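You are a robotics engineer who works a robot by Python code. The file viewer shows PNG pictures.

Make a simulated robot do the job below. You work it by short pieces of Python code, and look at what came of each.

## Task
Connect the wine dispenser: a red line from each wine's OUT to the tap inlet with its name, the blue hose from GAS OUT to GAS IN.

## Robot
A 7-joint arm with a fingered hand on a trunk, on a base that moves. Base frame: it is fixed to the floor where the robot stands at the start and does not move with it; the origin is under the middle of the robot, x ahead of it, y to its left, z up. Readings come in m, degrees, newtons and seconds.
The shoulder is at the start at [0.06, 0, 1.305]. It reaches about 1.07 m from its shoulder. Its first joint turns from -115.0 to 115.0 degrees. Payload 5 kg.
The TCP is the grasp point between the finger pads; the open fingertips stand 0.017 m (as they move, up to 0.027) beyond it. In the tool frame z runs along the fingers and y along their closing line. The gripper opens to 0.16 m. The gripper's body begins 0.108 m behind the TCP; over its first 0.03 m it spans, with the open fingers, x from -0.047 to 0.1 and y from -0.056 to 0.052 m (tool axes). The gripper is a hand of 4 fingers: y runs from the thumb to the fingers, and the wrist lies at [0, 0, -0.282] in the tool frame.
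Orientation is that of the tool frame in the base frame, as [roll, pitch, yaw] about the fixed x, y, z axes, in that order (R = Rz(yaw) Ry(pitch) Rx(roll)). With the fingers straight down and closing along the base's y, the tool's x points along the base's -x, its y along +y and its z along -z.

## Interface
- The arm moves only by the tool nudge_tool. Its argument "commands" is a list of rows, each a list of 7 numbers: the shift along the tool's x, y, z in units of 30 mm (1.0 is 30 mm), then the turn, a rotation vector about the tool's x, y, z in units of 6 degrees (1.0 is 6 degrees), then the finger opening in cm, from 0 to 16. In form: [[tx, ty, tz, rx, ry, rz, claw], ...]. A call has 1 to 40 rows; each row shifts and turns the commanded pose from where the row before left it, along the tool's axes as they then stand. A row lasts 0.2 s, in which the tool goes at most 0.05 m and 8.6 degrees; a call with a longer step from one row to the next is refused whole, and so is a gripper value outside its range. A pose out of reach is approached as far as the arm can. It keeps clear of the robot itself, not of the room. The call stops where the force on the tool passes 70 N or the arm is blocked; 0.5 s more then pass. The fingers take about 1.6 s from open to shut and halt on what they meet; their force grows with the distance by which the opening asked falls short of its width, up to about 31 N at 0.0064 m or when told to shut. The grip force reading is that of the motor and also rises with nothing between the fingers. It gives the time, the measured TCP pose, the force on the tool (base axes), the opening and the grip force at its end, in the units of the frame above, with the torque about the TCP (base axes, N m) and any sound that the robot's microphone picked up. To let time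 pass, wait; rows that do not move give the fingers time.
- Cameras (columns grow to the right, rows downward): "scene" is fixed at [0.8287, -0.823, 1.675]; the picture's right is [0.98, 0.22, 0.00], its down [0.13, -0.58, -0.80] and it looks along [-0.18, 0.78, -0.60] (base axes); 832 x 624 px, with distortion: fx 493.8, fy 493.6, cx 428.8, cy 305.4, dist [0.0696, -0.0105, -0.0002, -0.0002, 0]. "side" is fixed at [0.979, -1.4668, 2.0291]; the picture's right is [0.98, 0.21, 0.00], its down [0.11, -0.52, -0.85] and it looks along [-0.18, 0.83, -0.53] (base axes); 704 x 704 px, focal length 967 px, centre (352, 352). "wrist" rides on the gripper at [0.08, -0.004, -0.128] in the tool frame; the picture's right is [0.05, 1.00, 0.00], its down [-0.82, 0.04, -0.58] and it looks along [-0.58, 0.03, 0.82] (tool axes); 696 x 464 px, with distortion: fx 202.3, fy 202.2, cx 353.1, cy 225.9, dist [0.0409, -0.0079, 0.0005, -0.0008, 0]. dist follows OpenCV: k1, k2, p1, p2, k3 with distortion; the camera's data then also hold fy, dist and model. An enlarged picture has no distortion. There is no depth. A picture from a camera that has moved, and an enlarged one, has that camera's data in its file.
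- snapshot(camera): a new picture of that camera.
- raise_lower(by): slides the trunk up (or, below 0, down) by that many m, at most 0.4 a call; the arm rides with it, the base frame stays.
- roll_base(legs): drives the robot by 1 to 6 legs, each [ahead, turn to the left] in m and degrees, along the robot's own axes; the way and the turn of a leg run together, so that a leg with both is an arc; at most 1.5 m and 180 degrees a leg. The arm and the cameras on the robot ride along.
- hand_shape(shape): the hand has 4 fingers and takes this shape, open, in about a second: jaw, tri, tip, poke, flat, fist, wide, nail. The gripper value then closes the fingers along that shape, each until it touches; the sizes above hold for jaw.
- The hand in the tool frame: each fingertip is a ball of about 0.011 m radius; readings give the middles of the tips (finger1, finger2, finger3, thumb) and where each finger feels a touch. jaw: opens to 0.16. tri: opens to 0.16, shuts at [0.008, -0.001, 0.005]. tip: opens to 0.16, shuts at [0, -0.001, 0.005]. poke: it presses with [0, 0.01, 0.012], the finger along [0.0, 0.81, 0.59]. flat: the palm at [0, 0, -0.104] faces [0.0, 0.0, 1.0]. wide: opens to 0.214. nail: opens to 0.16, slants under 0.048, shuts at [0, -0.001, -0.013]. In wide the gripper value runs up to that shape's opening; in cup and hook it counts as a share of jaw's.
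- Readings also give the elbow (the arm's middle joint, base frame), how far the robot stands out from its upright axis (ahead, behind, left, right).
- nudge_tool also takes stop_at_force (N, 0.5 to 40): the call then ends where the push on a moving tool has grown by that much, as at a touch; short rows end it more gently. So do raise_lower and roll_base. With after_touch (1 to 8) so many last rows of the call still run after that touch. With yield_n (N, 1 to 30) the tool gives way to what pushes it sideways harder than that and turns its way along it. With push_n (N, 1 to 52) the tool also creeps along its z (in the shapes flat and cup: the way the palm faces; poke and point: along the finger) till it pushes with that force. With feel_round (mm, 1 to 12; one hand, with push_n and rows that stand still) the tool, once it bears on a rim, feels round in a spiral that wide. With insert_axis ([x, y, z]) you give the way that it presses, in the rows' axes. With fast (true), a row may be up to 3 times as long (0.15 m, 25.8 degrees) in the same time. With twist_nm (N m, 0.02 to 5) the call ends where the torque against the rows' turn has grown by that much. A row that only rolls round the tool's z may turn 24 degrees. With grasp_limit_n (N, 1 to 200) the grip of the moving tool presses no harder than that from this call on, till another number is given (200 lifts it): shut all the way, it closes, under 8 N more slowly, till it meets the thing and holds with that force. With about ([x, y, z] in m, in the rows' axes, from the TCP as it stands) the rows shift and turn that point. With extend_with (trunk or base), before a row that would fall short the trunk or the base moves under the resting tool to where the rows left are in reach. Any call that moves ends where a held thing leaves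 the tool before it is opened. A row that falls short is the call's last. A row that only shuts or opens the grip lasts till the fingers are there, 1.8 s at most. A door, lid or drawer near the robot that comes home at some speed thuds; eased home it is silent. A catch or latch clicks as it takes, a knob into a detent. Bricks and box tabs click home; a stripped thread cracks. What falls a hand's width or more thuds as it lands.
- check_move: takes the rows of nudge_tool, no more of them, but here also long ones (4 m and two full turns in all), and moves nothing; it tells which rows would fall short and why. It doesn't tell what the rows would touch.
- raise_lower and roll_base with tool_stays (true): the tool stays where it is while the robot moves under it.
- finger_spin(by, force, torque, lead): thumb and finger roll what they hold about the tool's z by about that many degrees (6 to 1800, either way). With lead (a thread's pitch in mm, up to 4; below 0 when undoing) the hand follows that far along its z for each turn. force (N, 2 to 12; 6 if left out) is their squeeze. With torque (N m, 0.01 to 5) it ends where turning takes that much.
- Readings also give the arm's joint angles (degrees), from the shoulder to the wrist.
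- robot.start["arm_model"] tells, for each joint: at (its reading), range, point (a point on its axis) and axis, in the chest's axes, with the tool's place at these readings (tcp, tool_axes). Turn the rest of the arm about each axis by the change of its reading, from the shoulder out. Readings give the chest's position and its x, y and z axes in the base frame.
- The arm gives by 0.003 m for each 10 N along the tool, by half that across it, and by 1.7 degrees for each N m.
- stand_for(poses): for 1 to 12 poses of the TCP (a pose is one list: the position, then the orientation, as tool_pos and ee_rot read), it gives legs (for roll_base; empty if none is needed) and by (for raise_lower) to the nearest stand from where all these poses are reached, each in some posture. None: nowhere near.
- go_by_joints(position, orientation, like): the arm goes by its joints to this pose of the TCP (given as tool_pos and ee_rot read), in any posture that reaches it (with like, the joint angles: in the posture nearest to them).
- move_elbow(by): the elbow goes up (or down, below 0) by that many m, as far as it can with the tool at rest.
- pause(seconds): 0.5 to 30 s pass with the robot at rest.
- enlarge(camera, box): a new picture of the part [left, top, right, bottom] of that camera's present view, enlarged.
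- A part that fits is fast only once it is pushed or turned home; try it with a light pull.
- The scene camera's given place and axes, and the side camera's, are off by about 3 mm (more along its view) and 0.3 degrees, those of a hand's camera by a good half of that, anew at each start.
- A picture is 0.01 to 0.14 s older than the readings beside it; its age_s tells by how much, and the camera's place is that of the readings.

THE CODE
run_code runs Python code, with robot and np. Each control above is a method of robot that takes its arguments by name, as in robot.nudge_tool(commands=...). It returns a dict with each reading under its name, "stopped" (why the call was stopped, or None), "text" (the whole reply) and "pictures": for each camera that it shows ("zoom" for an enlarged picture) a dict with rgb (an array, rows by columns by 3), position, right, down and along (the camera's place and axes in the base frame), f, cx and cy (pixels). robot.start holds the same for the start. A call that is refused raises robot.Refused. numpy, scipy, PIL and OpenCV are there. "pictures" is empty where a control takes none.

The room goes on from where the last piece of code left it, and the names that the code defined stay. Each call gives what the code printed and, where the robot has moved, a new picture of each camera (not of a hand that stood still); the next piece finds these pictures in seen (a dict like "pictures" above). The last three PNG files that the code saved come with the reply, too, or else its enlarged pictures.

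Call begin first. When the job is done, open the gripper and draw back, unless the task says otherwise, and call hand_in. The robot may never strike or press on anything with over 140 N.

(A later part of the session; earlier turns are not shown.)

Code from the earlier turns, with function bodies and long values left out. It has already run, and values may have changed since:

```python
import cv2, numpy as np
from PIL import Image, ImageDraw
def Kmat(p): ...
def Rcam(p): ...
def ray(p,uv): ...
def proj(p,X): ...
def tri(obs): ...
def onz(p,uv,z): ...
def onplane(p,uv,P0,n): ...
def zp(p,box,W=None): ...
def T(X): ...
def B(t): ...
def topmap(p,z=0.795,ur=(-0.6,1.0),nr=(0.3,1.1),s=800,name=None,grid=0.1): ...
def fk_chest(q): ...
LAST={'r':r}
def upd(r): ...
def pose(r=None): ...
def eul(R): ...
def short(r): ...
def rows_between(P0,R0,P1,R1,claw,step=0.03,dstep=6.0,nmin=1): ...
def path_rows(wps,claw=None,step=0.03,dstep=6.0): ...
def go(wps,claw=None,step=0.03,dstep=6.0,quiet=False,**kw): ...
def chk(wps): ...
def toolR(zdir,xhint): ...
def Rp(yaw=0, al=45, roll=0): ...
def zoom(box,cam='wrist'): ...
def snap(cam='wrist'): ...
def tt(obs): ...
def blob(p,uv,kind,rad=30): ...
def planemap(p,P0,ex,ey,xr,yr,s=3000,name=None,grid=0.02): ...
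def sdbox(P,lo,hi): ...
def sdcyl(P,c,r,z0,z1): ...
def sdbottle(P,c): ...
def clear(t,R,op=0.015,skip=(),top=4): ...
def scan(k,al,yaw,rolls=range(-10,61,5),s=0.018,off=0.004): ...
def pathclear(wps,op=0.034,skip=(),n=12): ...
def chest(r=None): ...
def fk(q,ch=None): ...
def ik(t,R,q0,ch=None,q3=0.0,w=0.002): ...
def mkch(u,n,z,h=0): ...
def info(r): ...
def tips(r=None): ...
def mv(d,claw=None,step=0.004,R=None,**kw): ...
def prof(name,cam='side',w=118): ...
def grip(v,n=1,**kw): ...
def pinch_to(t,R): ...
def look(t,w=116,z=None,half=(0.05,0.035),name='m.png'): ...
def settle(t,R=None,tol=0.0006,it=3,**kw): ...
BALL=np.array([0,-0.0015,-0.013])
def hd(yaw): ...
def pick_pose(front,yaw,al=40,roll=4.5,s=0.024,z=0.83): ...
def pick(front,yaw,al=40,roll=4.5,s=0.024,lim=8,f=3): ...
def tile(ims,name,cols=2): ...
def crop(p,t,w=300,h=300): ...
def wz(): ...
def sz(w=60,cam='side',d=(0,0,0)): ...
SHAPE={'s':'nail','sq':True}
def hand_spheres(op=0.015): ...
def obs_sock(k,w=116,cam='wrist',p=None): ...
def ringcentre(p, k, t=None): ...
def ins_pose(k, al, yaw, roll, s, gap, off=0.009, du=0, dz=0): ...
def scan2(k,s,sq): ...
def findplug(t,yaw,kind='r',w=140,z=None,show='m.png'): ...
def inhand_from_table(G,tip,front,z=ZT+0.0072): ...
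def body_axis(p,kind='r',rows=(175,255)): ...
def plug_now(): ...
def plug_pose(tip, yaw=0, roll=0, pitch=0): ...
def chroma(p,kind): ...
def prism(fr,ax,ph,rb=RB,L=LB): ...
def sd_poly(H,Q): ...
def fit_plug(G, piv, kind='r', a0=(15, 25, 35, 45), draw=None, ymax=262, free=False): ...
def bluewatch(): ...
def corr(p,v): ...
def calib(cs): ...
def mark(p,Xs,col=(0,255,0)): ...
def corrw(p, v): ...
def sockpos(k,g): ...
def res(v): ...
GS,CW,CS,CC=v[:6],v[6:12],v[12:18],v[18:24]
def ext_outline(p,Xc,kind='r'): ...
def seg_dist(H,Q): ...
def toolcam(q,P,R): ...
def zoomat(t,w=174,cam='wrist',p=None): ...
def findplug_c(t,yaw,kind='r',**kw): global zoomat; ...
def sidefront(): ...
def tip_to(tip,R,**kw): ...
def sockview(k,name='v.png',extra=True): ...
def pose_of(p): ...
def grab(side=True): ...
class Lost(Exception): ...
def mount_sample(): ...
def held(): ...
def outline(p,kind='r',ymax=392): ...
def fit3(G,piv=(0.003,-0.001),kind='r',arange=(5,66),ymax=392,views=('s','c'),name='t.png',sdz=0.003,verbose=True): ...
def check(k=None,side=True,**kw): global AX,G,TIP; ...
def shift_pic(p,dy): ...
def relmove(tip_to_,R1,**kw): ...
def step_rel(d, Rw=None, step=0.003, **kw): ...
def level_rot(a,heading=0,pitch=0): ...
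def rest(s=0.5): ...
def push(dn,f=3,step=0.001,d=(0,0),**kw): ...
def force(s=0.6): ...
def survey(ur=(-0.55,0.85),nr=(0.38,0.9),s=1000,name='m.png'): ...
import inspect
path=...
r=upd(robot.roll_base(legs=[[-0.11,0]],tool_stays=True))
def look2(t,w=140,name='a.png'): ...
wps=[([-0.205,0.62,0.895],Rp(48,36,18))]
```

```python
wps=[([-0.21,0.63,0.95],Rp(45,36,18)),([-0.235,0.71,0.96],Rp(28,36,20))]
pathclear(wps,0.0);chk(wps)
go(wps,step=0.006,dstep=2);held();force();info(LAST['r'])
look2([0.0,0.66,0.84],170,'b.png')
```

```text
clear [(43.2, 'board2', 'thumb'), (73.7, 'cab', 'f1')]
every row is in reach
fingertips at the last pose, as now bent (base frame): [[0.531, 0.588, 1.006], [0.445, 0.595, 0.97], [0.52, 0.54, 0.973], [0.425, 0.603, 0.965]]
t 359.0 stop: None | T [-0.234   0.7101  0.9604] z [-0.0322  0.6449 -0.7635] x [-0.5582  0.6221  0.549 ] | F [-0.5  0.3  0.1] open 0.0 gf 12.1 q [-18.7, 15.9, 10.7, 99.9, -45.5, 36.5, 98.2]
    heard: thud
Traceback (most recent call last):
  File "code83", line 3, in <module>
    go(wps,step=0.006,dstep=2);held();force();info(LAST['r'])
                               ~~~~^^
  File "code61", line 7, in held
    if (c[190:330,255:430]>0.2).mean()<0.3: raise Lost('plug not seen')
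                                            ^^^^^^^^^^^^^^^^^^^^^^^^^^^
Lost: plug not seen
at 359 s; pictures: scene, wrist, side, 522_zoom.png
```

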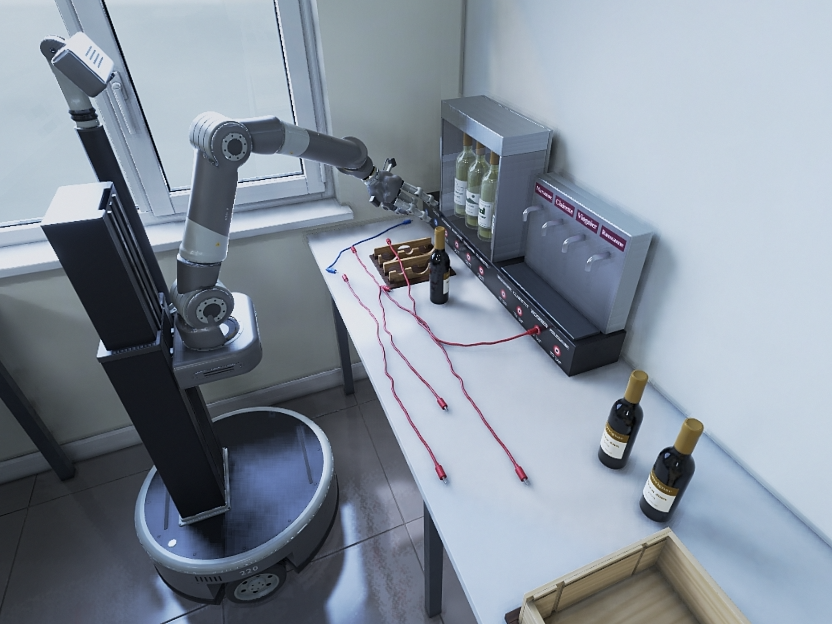

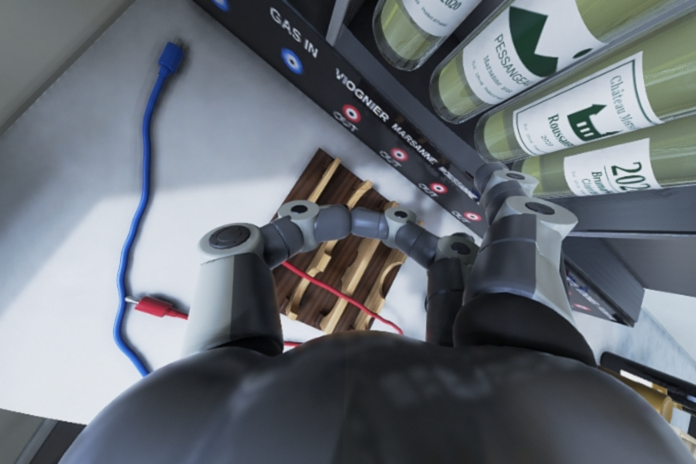

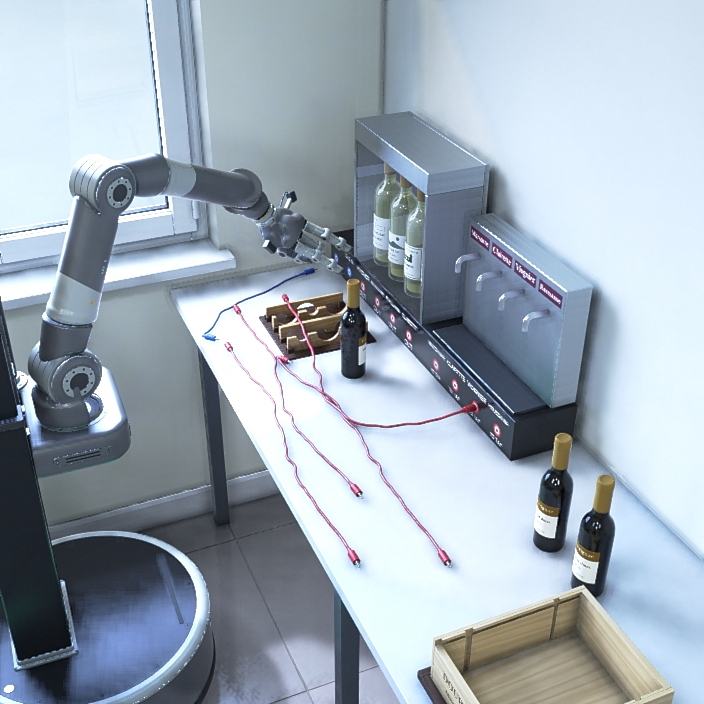

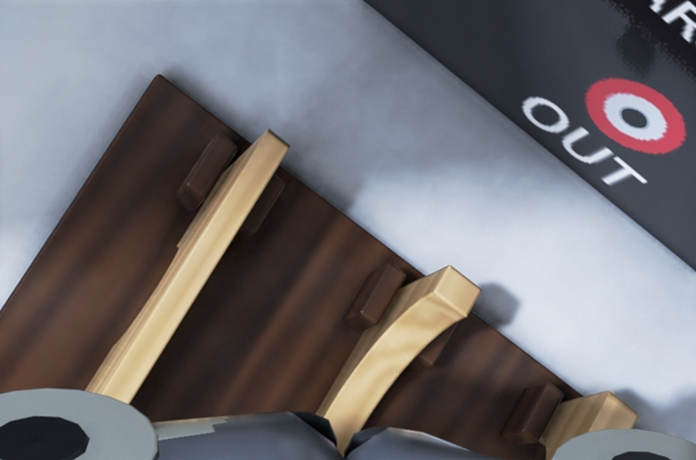

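```python
SHAPE['sq']=False
grip(3.0,2)
wps=[([-0.17,0.60,0.95],Rp(70,30,10))]
pathclear(wps,0.03);chk(wps)
go(wps,step=0.02,dstep=4)
look2([-0.19,0.64,0.84],80,'a.png')
p=corrw(zoomat([-0.22,0.63,0.845],200),CW);Image.fromarray(p['rgb']).save('b.png')
survey()
```

```text
t 360.3 stop: None | T [-0.2339  0.7101  0.9602] z [-0.0354  0.6458 -0.7627] x [-0.5597  0.6194  0.5505] | F [ 0.1 -0.3 -0.1] open 0.0289 gf 0.1 q [-18.7, 15.9, 10.6, 100.0, -45.6, 36.4, 98.4]
    mean force: [0.17, 0.08, -0.12]
clear [(72.4, 'cab', 'f1')]
every row is in reach
fingertips at the last pose, as now bent (base frame): [[0.498, 0.535, 0.998], [0.414, 0.487, 0.963], [0.518, 0.487, 0.969], [0.363, 0.472, 0.956]]
t 363.2 stop: None | T [-0.1717  0.6008  0.948 ] z [-0.4192  0.3144 -0.8517] x [-0.8426  0.2148  0.4939] | F [-1.   0.8 -0.4] open 0.0292 gf 0.0 q [25.7, 7.1, 36.8, 110.9, 12.7, 50.1, -3.1]
at 363 s; pictures: scene, wrist, side, a.png, b.png, m.png
```

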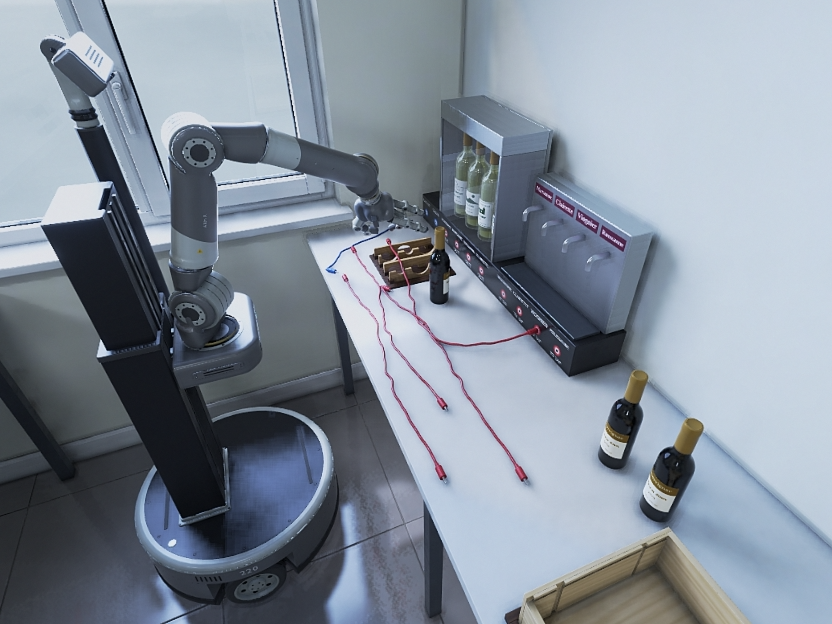

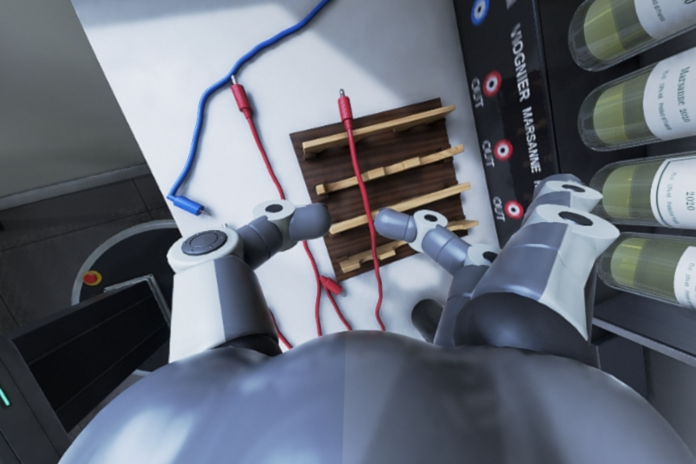

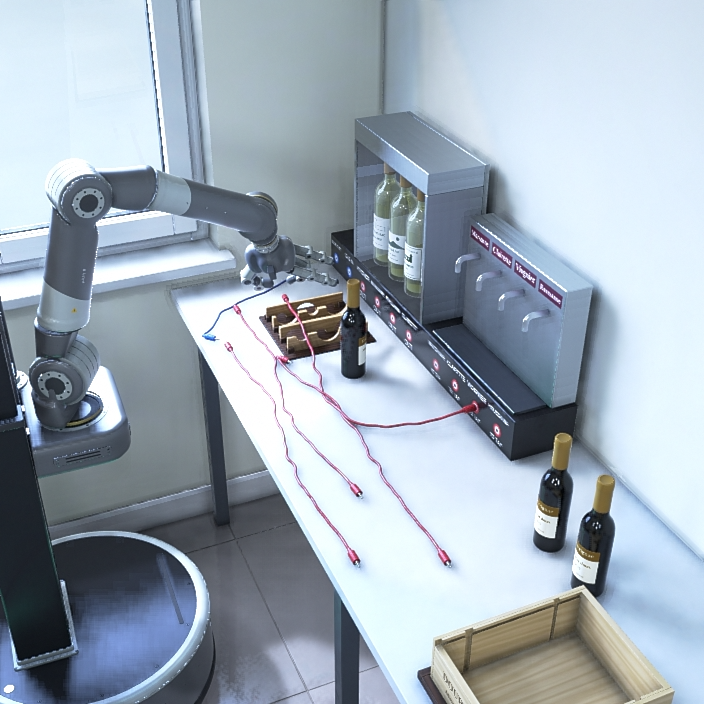

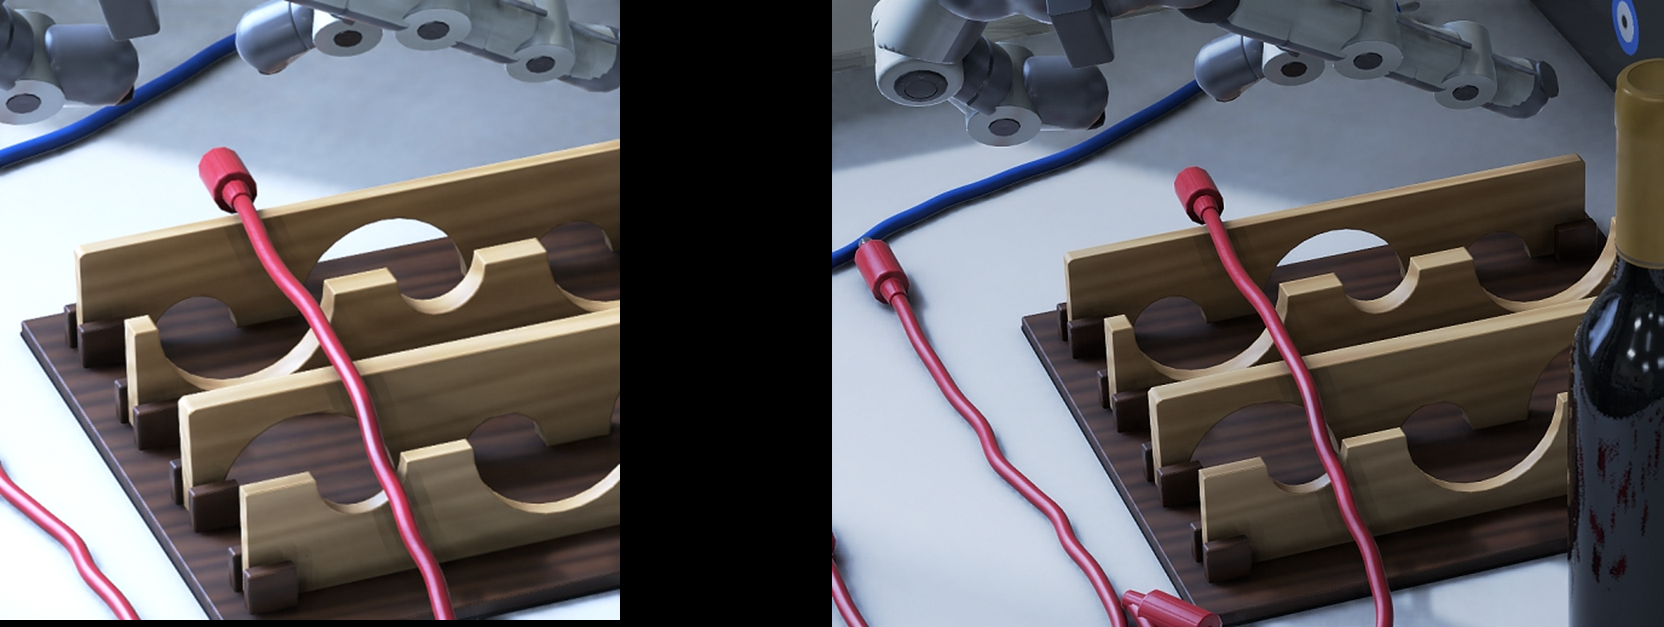

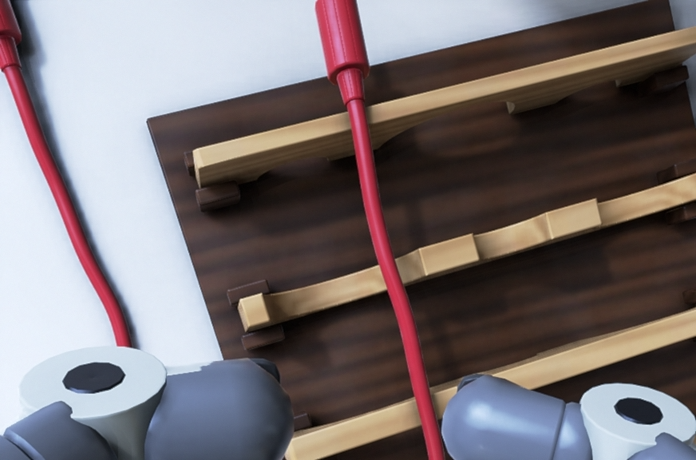

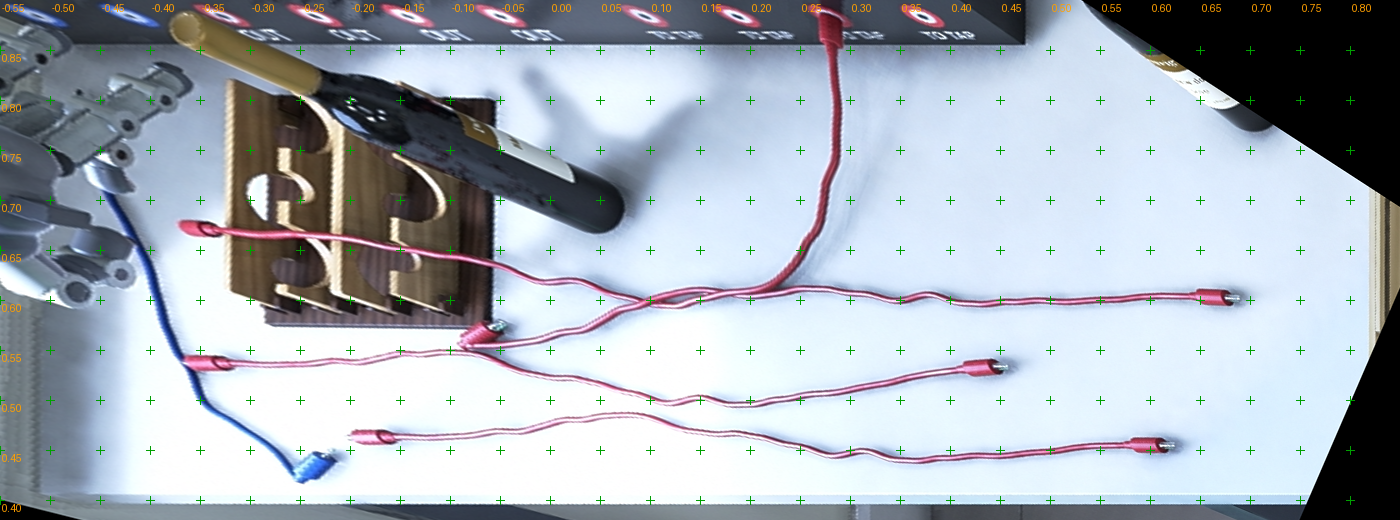

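```python
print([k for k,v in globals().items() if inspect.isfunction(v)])
R=Rp(82,20,5);t=np.array([-0.255,0.632,0.895])
pathclear([(t,R)],0.03);chk([(t,R)])
go([(t,R)],claw=3.6,step=0.015,dstep=3)
pw=corrw(zoomat([-0.28,0.635,0.84],140),CW);Image.fromarray(pw['rgb']).save('a.png')
ps=corr(zoomat([-0.28,0.635,0.84],50,'side'),CS);pc=corr(zoomat([-0.28,0.635,0.84],60,'scene'),CC)
Image.fromarray(ps['rgb']).save('b.png');Image.fromarray(pc['rgb']).save('c.png')
```

```text
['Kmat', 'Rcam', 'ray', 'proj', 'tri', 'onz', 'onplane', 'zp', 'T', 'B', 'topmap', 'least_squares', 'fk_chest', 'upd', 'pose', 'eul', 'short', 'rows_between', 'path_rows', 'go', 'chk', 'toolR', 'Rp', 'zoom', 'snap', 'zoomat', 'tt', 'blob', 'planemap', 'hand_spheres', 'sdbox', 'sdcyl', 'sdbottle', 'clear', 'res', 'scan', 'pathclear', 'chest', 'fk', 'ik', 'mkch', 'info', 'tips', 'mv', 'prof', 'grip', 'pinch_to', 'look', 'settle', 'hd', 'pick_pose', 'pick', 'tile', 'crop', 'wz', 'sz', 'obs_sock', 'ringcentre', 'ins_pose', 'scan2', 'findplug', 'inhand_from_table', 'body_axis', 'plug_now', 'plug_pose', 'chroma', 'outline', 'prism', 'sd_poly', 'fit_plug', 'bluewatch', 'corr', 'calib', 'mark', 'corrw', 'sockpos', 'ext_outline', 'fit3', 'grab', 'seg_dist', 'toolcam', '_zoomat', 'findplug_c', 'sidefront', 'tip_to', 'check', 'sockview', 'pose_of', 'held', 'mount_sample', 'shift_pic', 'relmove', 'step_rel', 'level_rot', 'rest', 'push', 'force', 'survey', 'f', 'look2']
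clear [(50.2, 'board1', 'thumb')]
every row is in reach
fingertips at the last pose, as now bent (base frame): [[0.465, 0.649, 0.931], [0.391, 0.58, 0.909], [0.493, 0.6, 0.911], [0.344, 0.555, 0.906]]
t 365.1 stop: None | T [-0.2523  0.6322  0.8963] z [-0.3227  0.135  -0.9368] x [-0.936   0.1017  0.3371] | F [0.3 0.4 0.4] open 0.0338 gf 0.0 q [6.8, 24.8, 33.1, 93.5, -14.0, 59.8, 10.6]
at 365 s; pictures: scene, wrist, side, a.png, b.png, c.png
```

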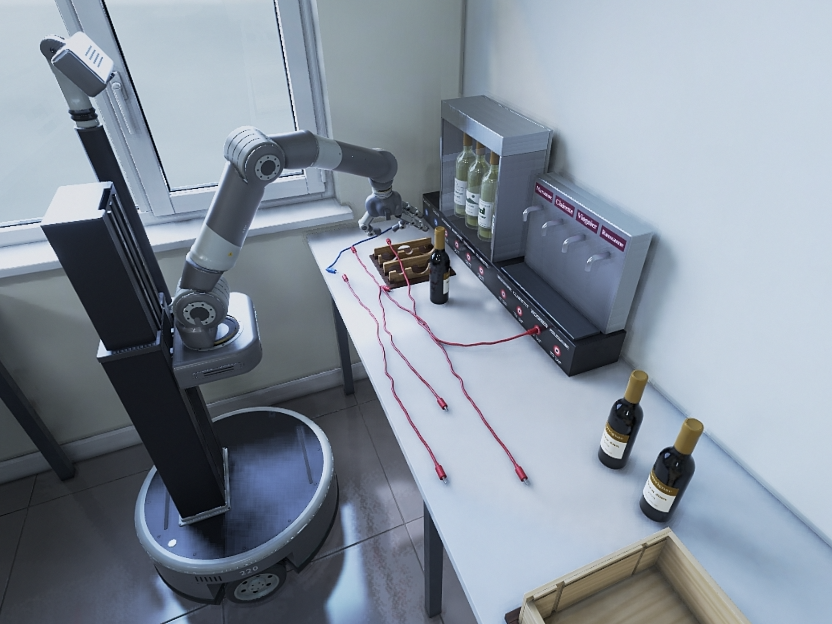

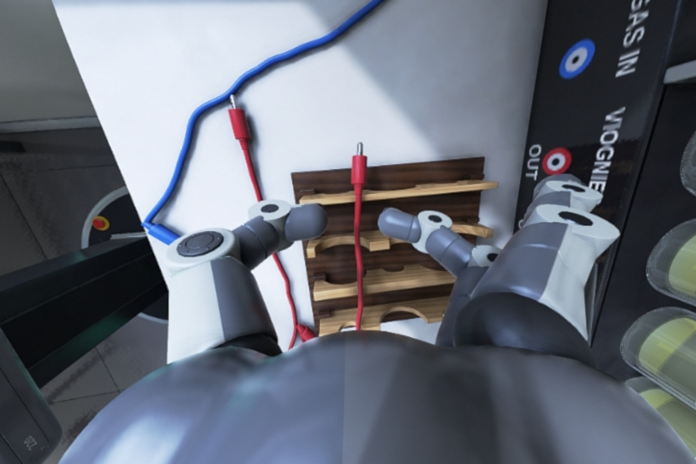

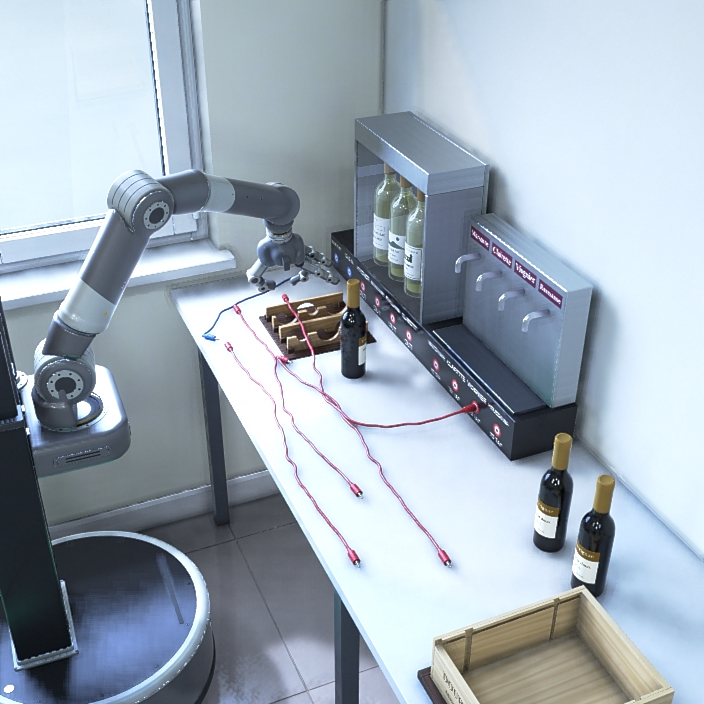

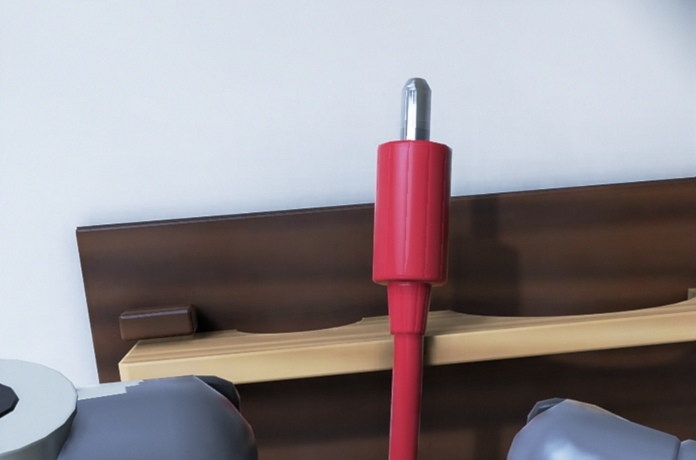

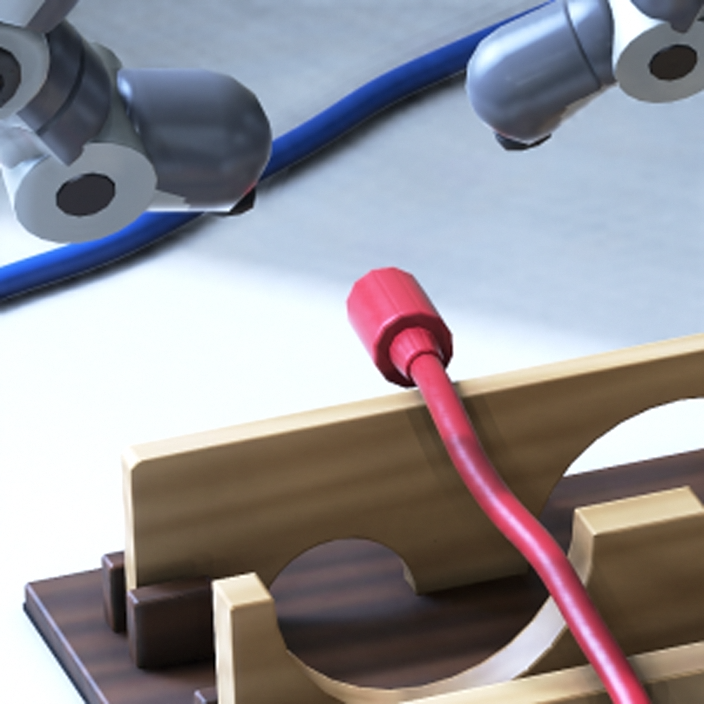

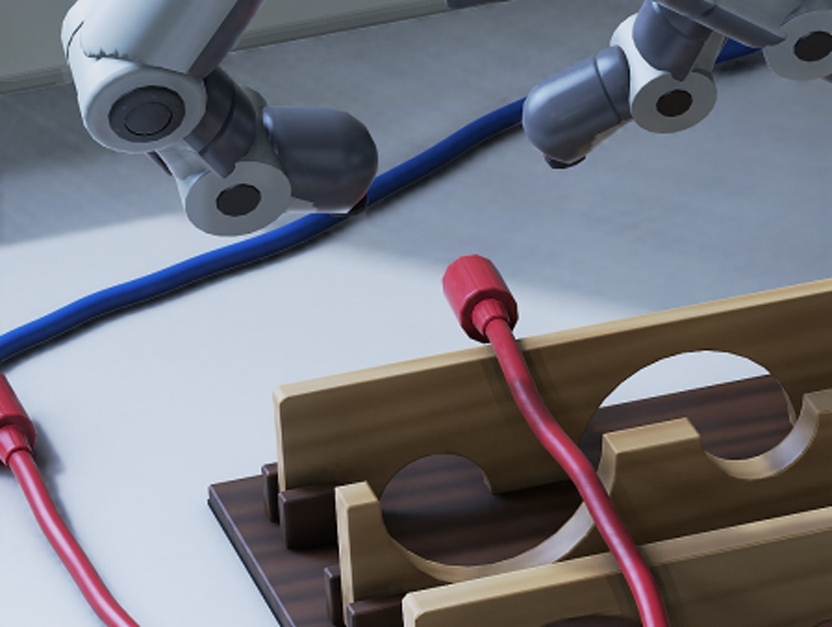

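```python
def tri3(obs):
    A=np.zeros((3,3));b=np.zeros(3)
    for p,uv in obs:
        o,d=ray(p,uv);M=np.eye(3)-np.outer(d,d);w=(p['f']/np.linalg.norm(o-B([-0.2,0.65,0.84])))**2;A+=M*w;b+=M@o*w
    X=np.linalg.solve(A,b);return T(X),[np.round(proj(p,X)-np.array(uv),1) for p,uv in obs]
for nm,w_,s_,c_ in [('front',(415,150),(383,300),(470,283)),('rear',(410,277),(416,349),(489,314)),('relief end',(408,331),(426,365),(497,329)),('board corner',(119,362),(128,449),(276,386))]:
    print(nm,tri3([(pw,w_),(ps,s_),(pc,c_)]))
print(tips())
```

```text
front (array([-0.2929,  0.6497,  0.8406]), [array([4.1, 0.7]), array([-1.5,  2.9]), array([-1.8, -3.2])])
rear (array([-0.269 ,  0.6468,  0.8437]), [array([7. , 1.1]), array([-4.3,  0.7]), array([-0.7,  0.4])])
relief end (array([-0.2587,  0.6452,  0.8458]), [array([6.6, 1. ]), array([-3.4,  2.1]), array([-1.6, -1.6])])
board corner (array([-0.2579,  0.5882,  0.8423]), [array([9.2, 2.1]), array([-5.4, -0.9]), array([-1.3,  0.7])])
[[-0.2578  0.7555  0.9319]
 [-0.2451  0.6574  0.9104]
 [-0.202   0.7505  0.9121]
 [-0.2526  0.6004  0.9061]]
at 365 s; pictures: none, as the robot has not moved
```

```python
R=Rp(83,18,-3);ball=np.array([-0.2562,0.6455,0.8535])
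t=ball-T(R@BALL)
print(t,clear(t,R,0.014,top=6))
go([(t+[0,0,0.02],R)],claw=1.6,step=0.008,dstep=3,quiet=True)
settle(t+[0,0,0.009],R,step=0.003,stop_at_force=2)
print(tips())
a=zoom([273,140,429,244]);
b=zoomat([-0.26,0.66,0.85],70,'side');c=zoomat([-0.26,0.66,0.85],80,'scene')
Image.fromarray(a['rgb']).save('a.png');tile([b,c],'b.png',2)
```

```text
[-0.2601  0.6468  0.8411] [(-7.0, 'board2', 'f3'), (-2.4, 'board1', 'f2'), (22.1, 'plate', 'f3'), (29.1, 'table', 'f3'), (45.2, 'board3', 'f3'), (72.1, 'panel', 'f1')]
t 369.3 stop: None | T [-0.2602  0.6482  0.8512] z [-0.3125 -0.0049 -0.9499] x [-0.9416  0.134   0.309 ] | F [-0.3 -0.2 -0.6] open 0.0164 gf 0.0 q [2.9, 34.9, 30.7, 84.4, -18.6, 68.6, 9.2]
[[-0.2677  0.7754  0.8691]
 [-0.2544  0.667   0.861 ]
 [-0.2118  0.7682  0.8506]
 [-0.2586  0.6278  0.8649]]
at 369 s; pictures: scene, wrist, side, a.png, b.png
```

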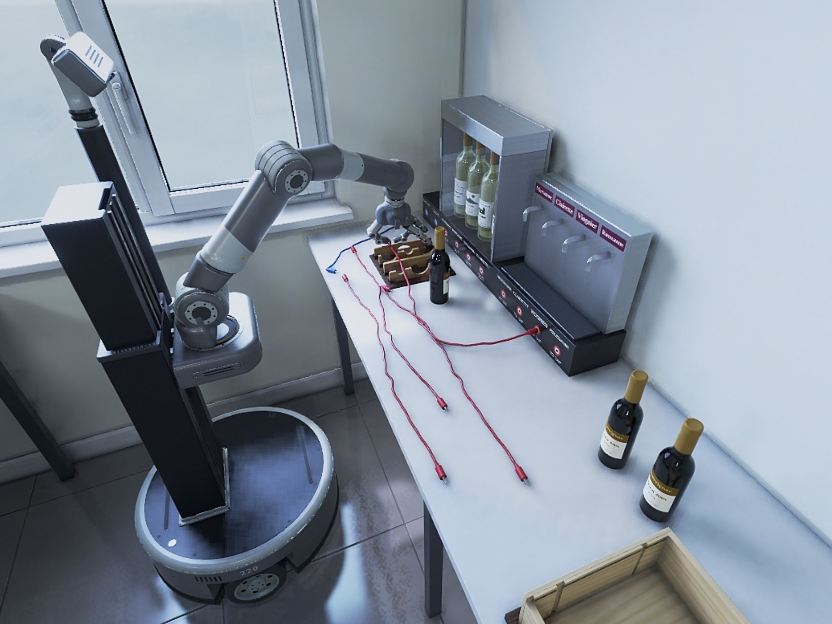

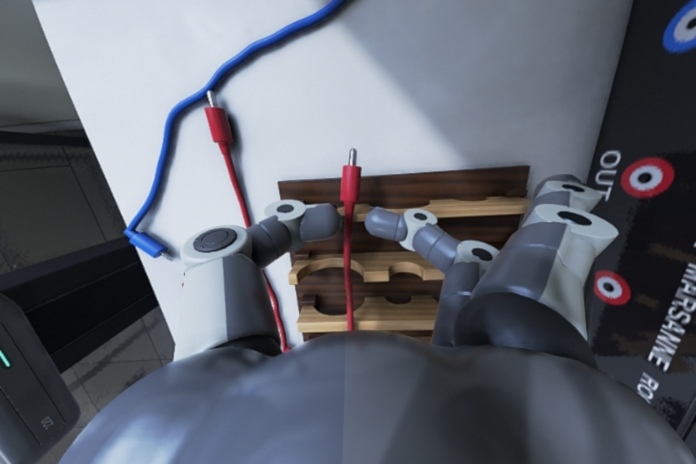

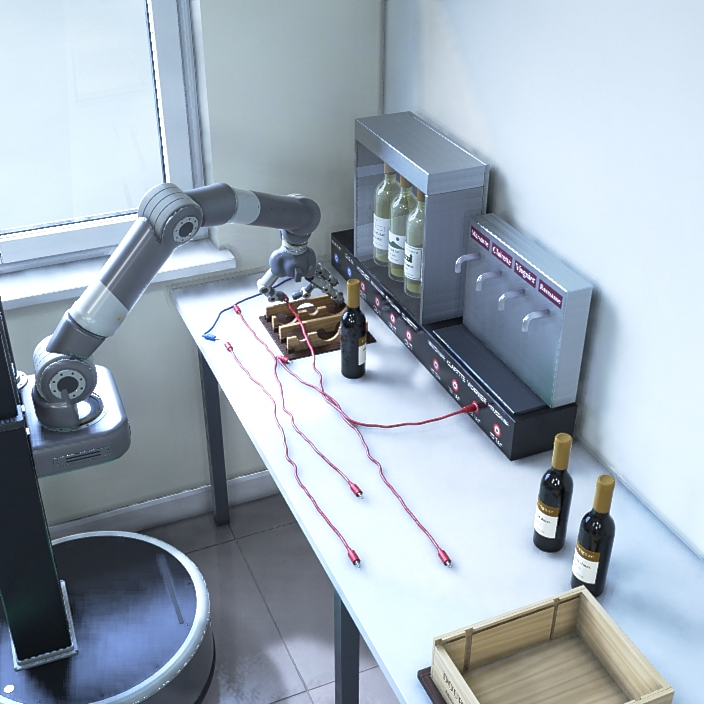

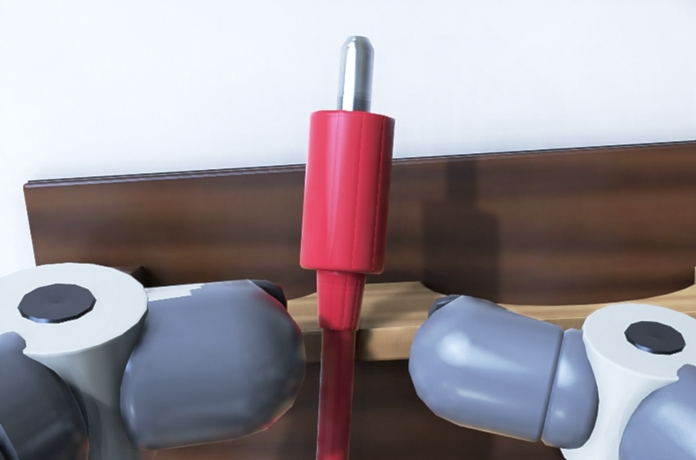

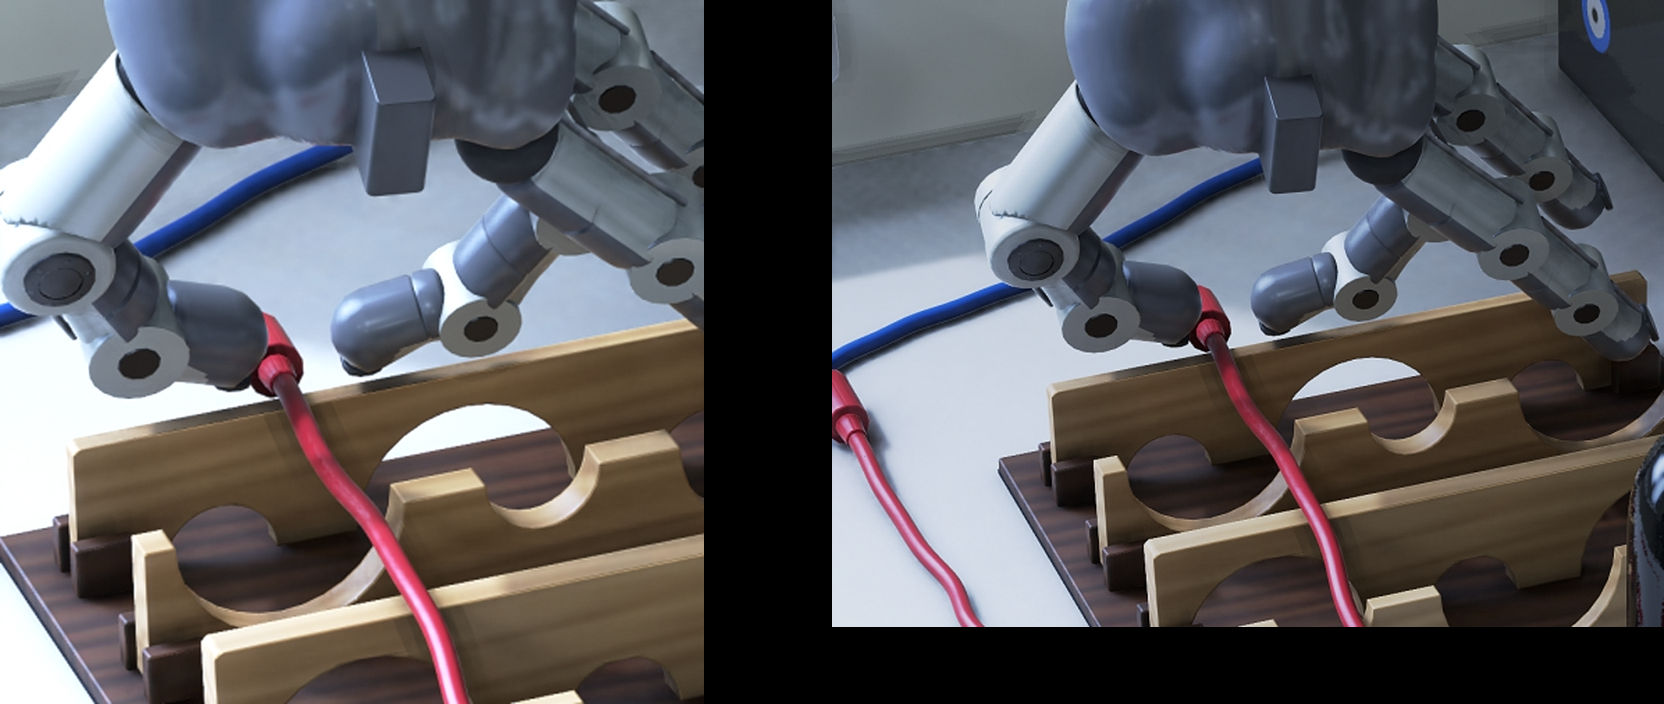

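```python
P,R0=pose();R=Rp(83,18,-1.5)
t1=T(P)+np.array([-0.0015,-0.002,-0.002])
go([(t1,R)],claw=1.2,step=0.002,dstep=1,stop_at_force=2,quiet=True)
r=mv([0,0,-0.011],step=0.001,stop_at_force=1.5)
print(tips());force()
a=zoom([273,140,429,244]);
b=zoomat([-0.26,0.66,0.85],60,'side');c=zoomat([-0.26,0.66,0.85],70,'scene')
Image.fromarray(a['rgb']).save('a.png');tile([b,c],'b.png',2)
```

```text
t 371.8 stop: stopped in row 6: the force on the tool changed by as much as was asked; the commanded pose now lies on the row's line, as far along as the tool got | T [-0.2619  0.6465  0.8449] z [-0.3058  0.0051 -0.9521] x [-0.9445  0.1243  0.304 ] | F [-0.1 -0.5  1.3] open 0.0124 gf 0.0 q [2.5, 34.6, 30.5, 85.7, -18.4, 66.5, 10.2]
    touch: [-, [-0.0056, 0.0089, -0.0022], -, [-0.0077, -0.0098, -0.0016]] | stopped in row 6: the force on the tool changed by as much as was asked; the commanded pose now lies on the row's line, as far along as the tool got
[[-0.2709  0.774   0.8638]
 [-0.256   0.6628  0.8557]
 [-0.2158  0.7627  0.8424]
 [-0.2604  0.6277  0.8593]]
   at [-0.2618  0.6465  0.845 ] mean F [ 0.4 -0.3  1.2] torque [ 0.03 -0.01 -0.01] gf 0.1 ['touch: [-, [-0.0055, 0.0091, -0.0018], -, -]']
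at 372 s; pictures: scene, wrist, side, a.png, b.png
```

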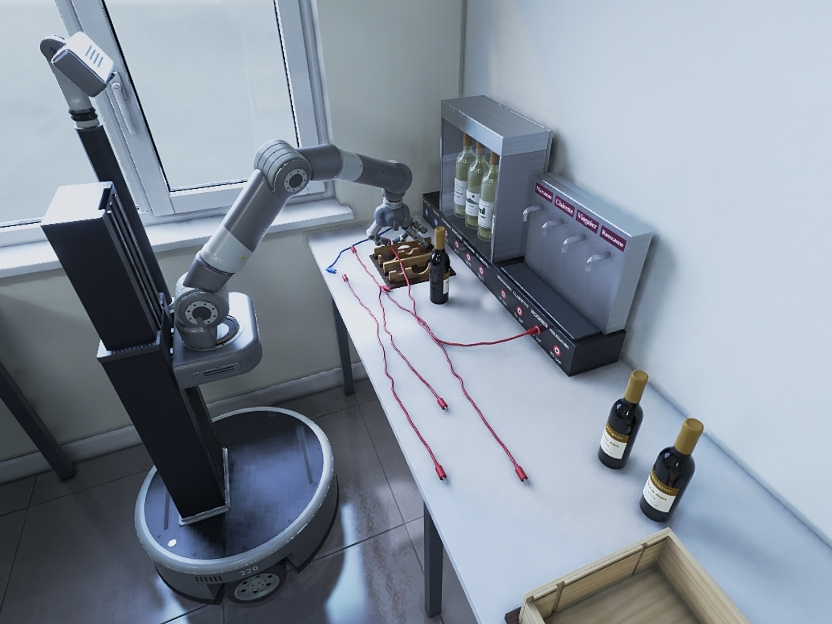

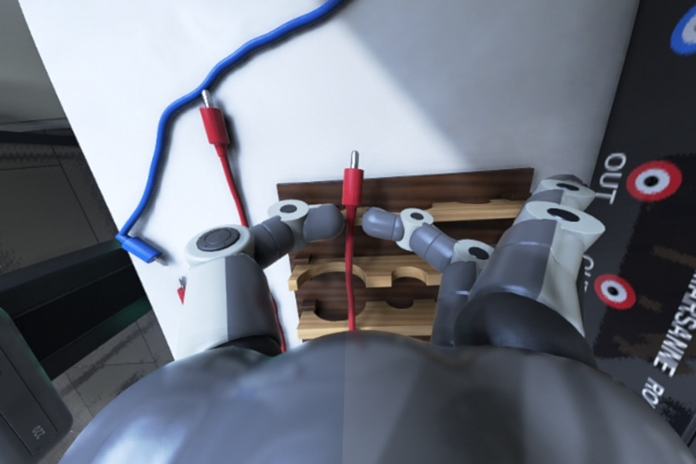

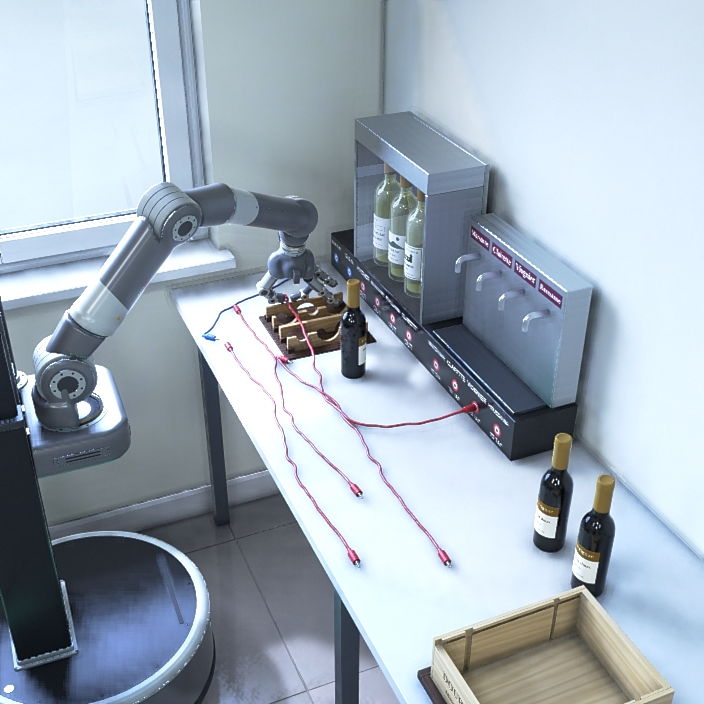

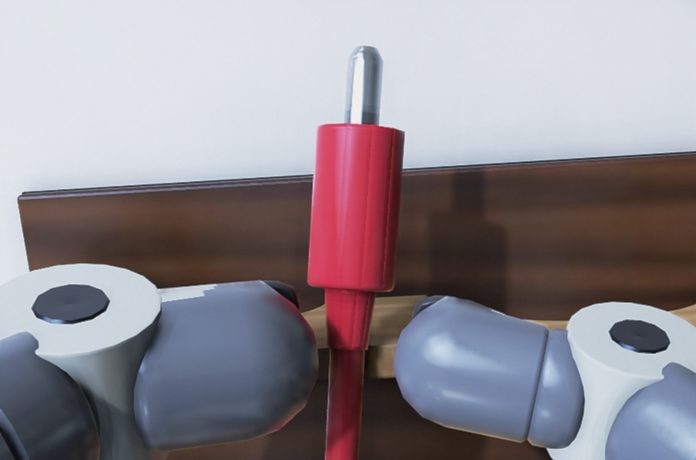

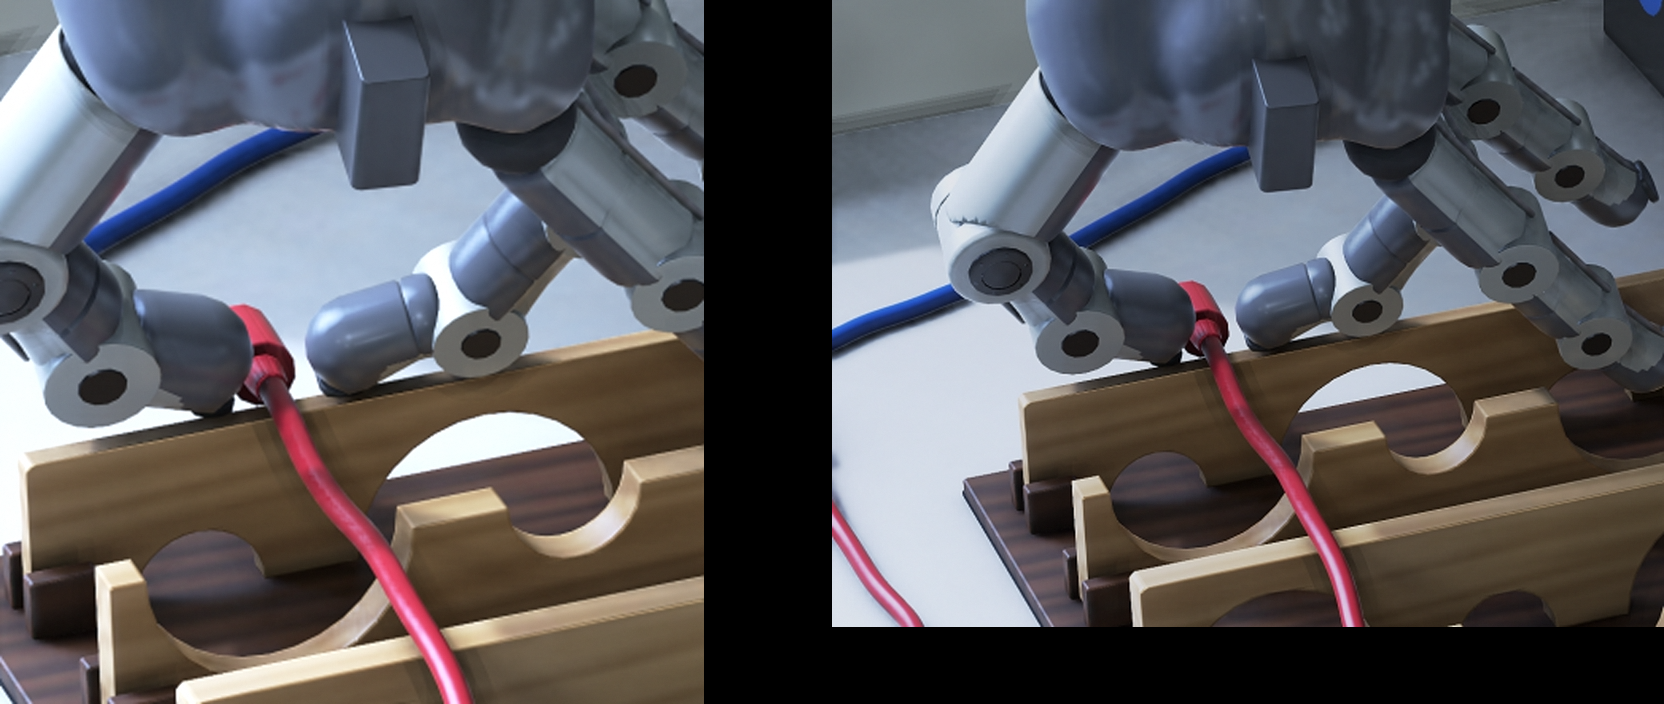

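```python
mv([0.001,0,0.0006],step=0.001,quiet=True)
r=grip(0,3,grasp_limit_n=3.0);print(r['fingertips'])
a_=zoom([273,140,429,244])
P,R=pose();t0=T(P)
r=go([(t0+[-0.001,0,0.004],R)],step=0.001,stop_at_force=2.5)
b_=zoom([273,140,429,244])
tile([a_,b_],'a.png',2)
tp,a=check()
```

```text
t 374.6 stop: None | T [-0.261   0.6448  0.8455] z [-0.3058  0.0051 -0.9521] x [-0.9445  0.1243  0.304 ] | F [1.  0.4 1.7] open 0.0 gf 3.0 q [2.6, 34.5, 30.6, 85.8, -18.4, 66.6, 10.1]
    mean force: [0.05, -0.12, 1.59] | touch: [-, [0.0009, 0.0034, -0.0014], -, [0.0016, -0.0043, -0.0011]]
[[0.0303, 0.1139, -0.0069], [-0.0005, 0.0107, -0.0114], [-0.0302, 0.1142, -0.0057], [0.0001, -0.0144, -0.0127]]
t 376.0 stop: None | T [-0.2624  0.6449  0.8501] z [-0.3058  0.0051 -0.9521] x [-0.9445  0.1243  0.304 ] | F [-0.6  0.  -0.2] open 0.0 gf 3.2 q [2.6, 34.2, 30.6, 85.7, -18.4, 67.0, 10.1]
    touch: [-, [0.0029, 0.003, -0.0011], -, [0.0014, -0.0045, -0.0012]]
alpha 28.7 yaw 1.9 y0 -1.75 d 30.11 dz 3.29 cost 233 inliers 0.83 [29, 29, 29, 28, 28]
tip [-0.3081  0.6499  0.8417]  heading 81.4 pitch -10.9 side finger n 0.7686
at 376 s; pictures: scene, wrist, side, a.png, t.png
```

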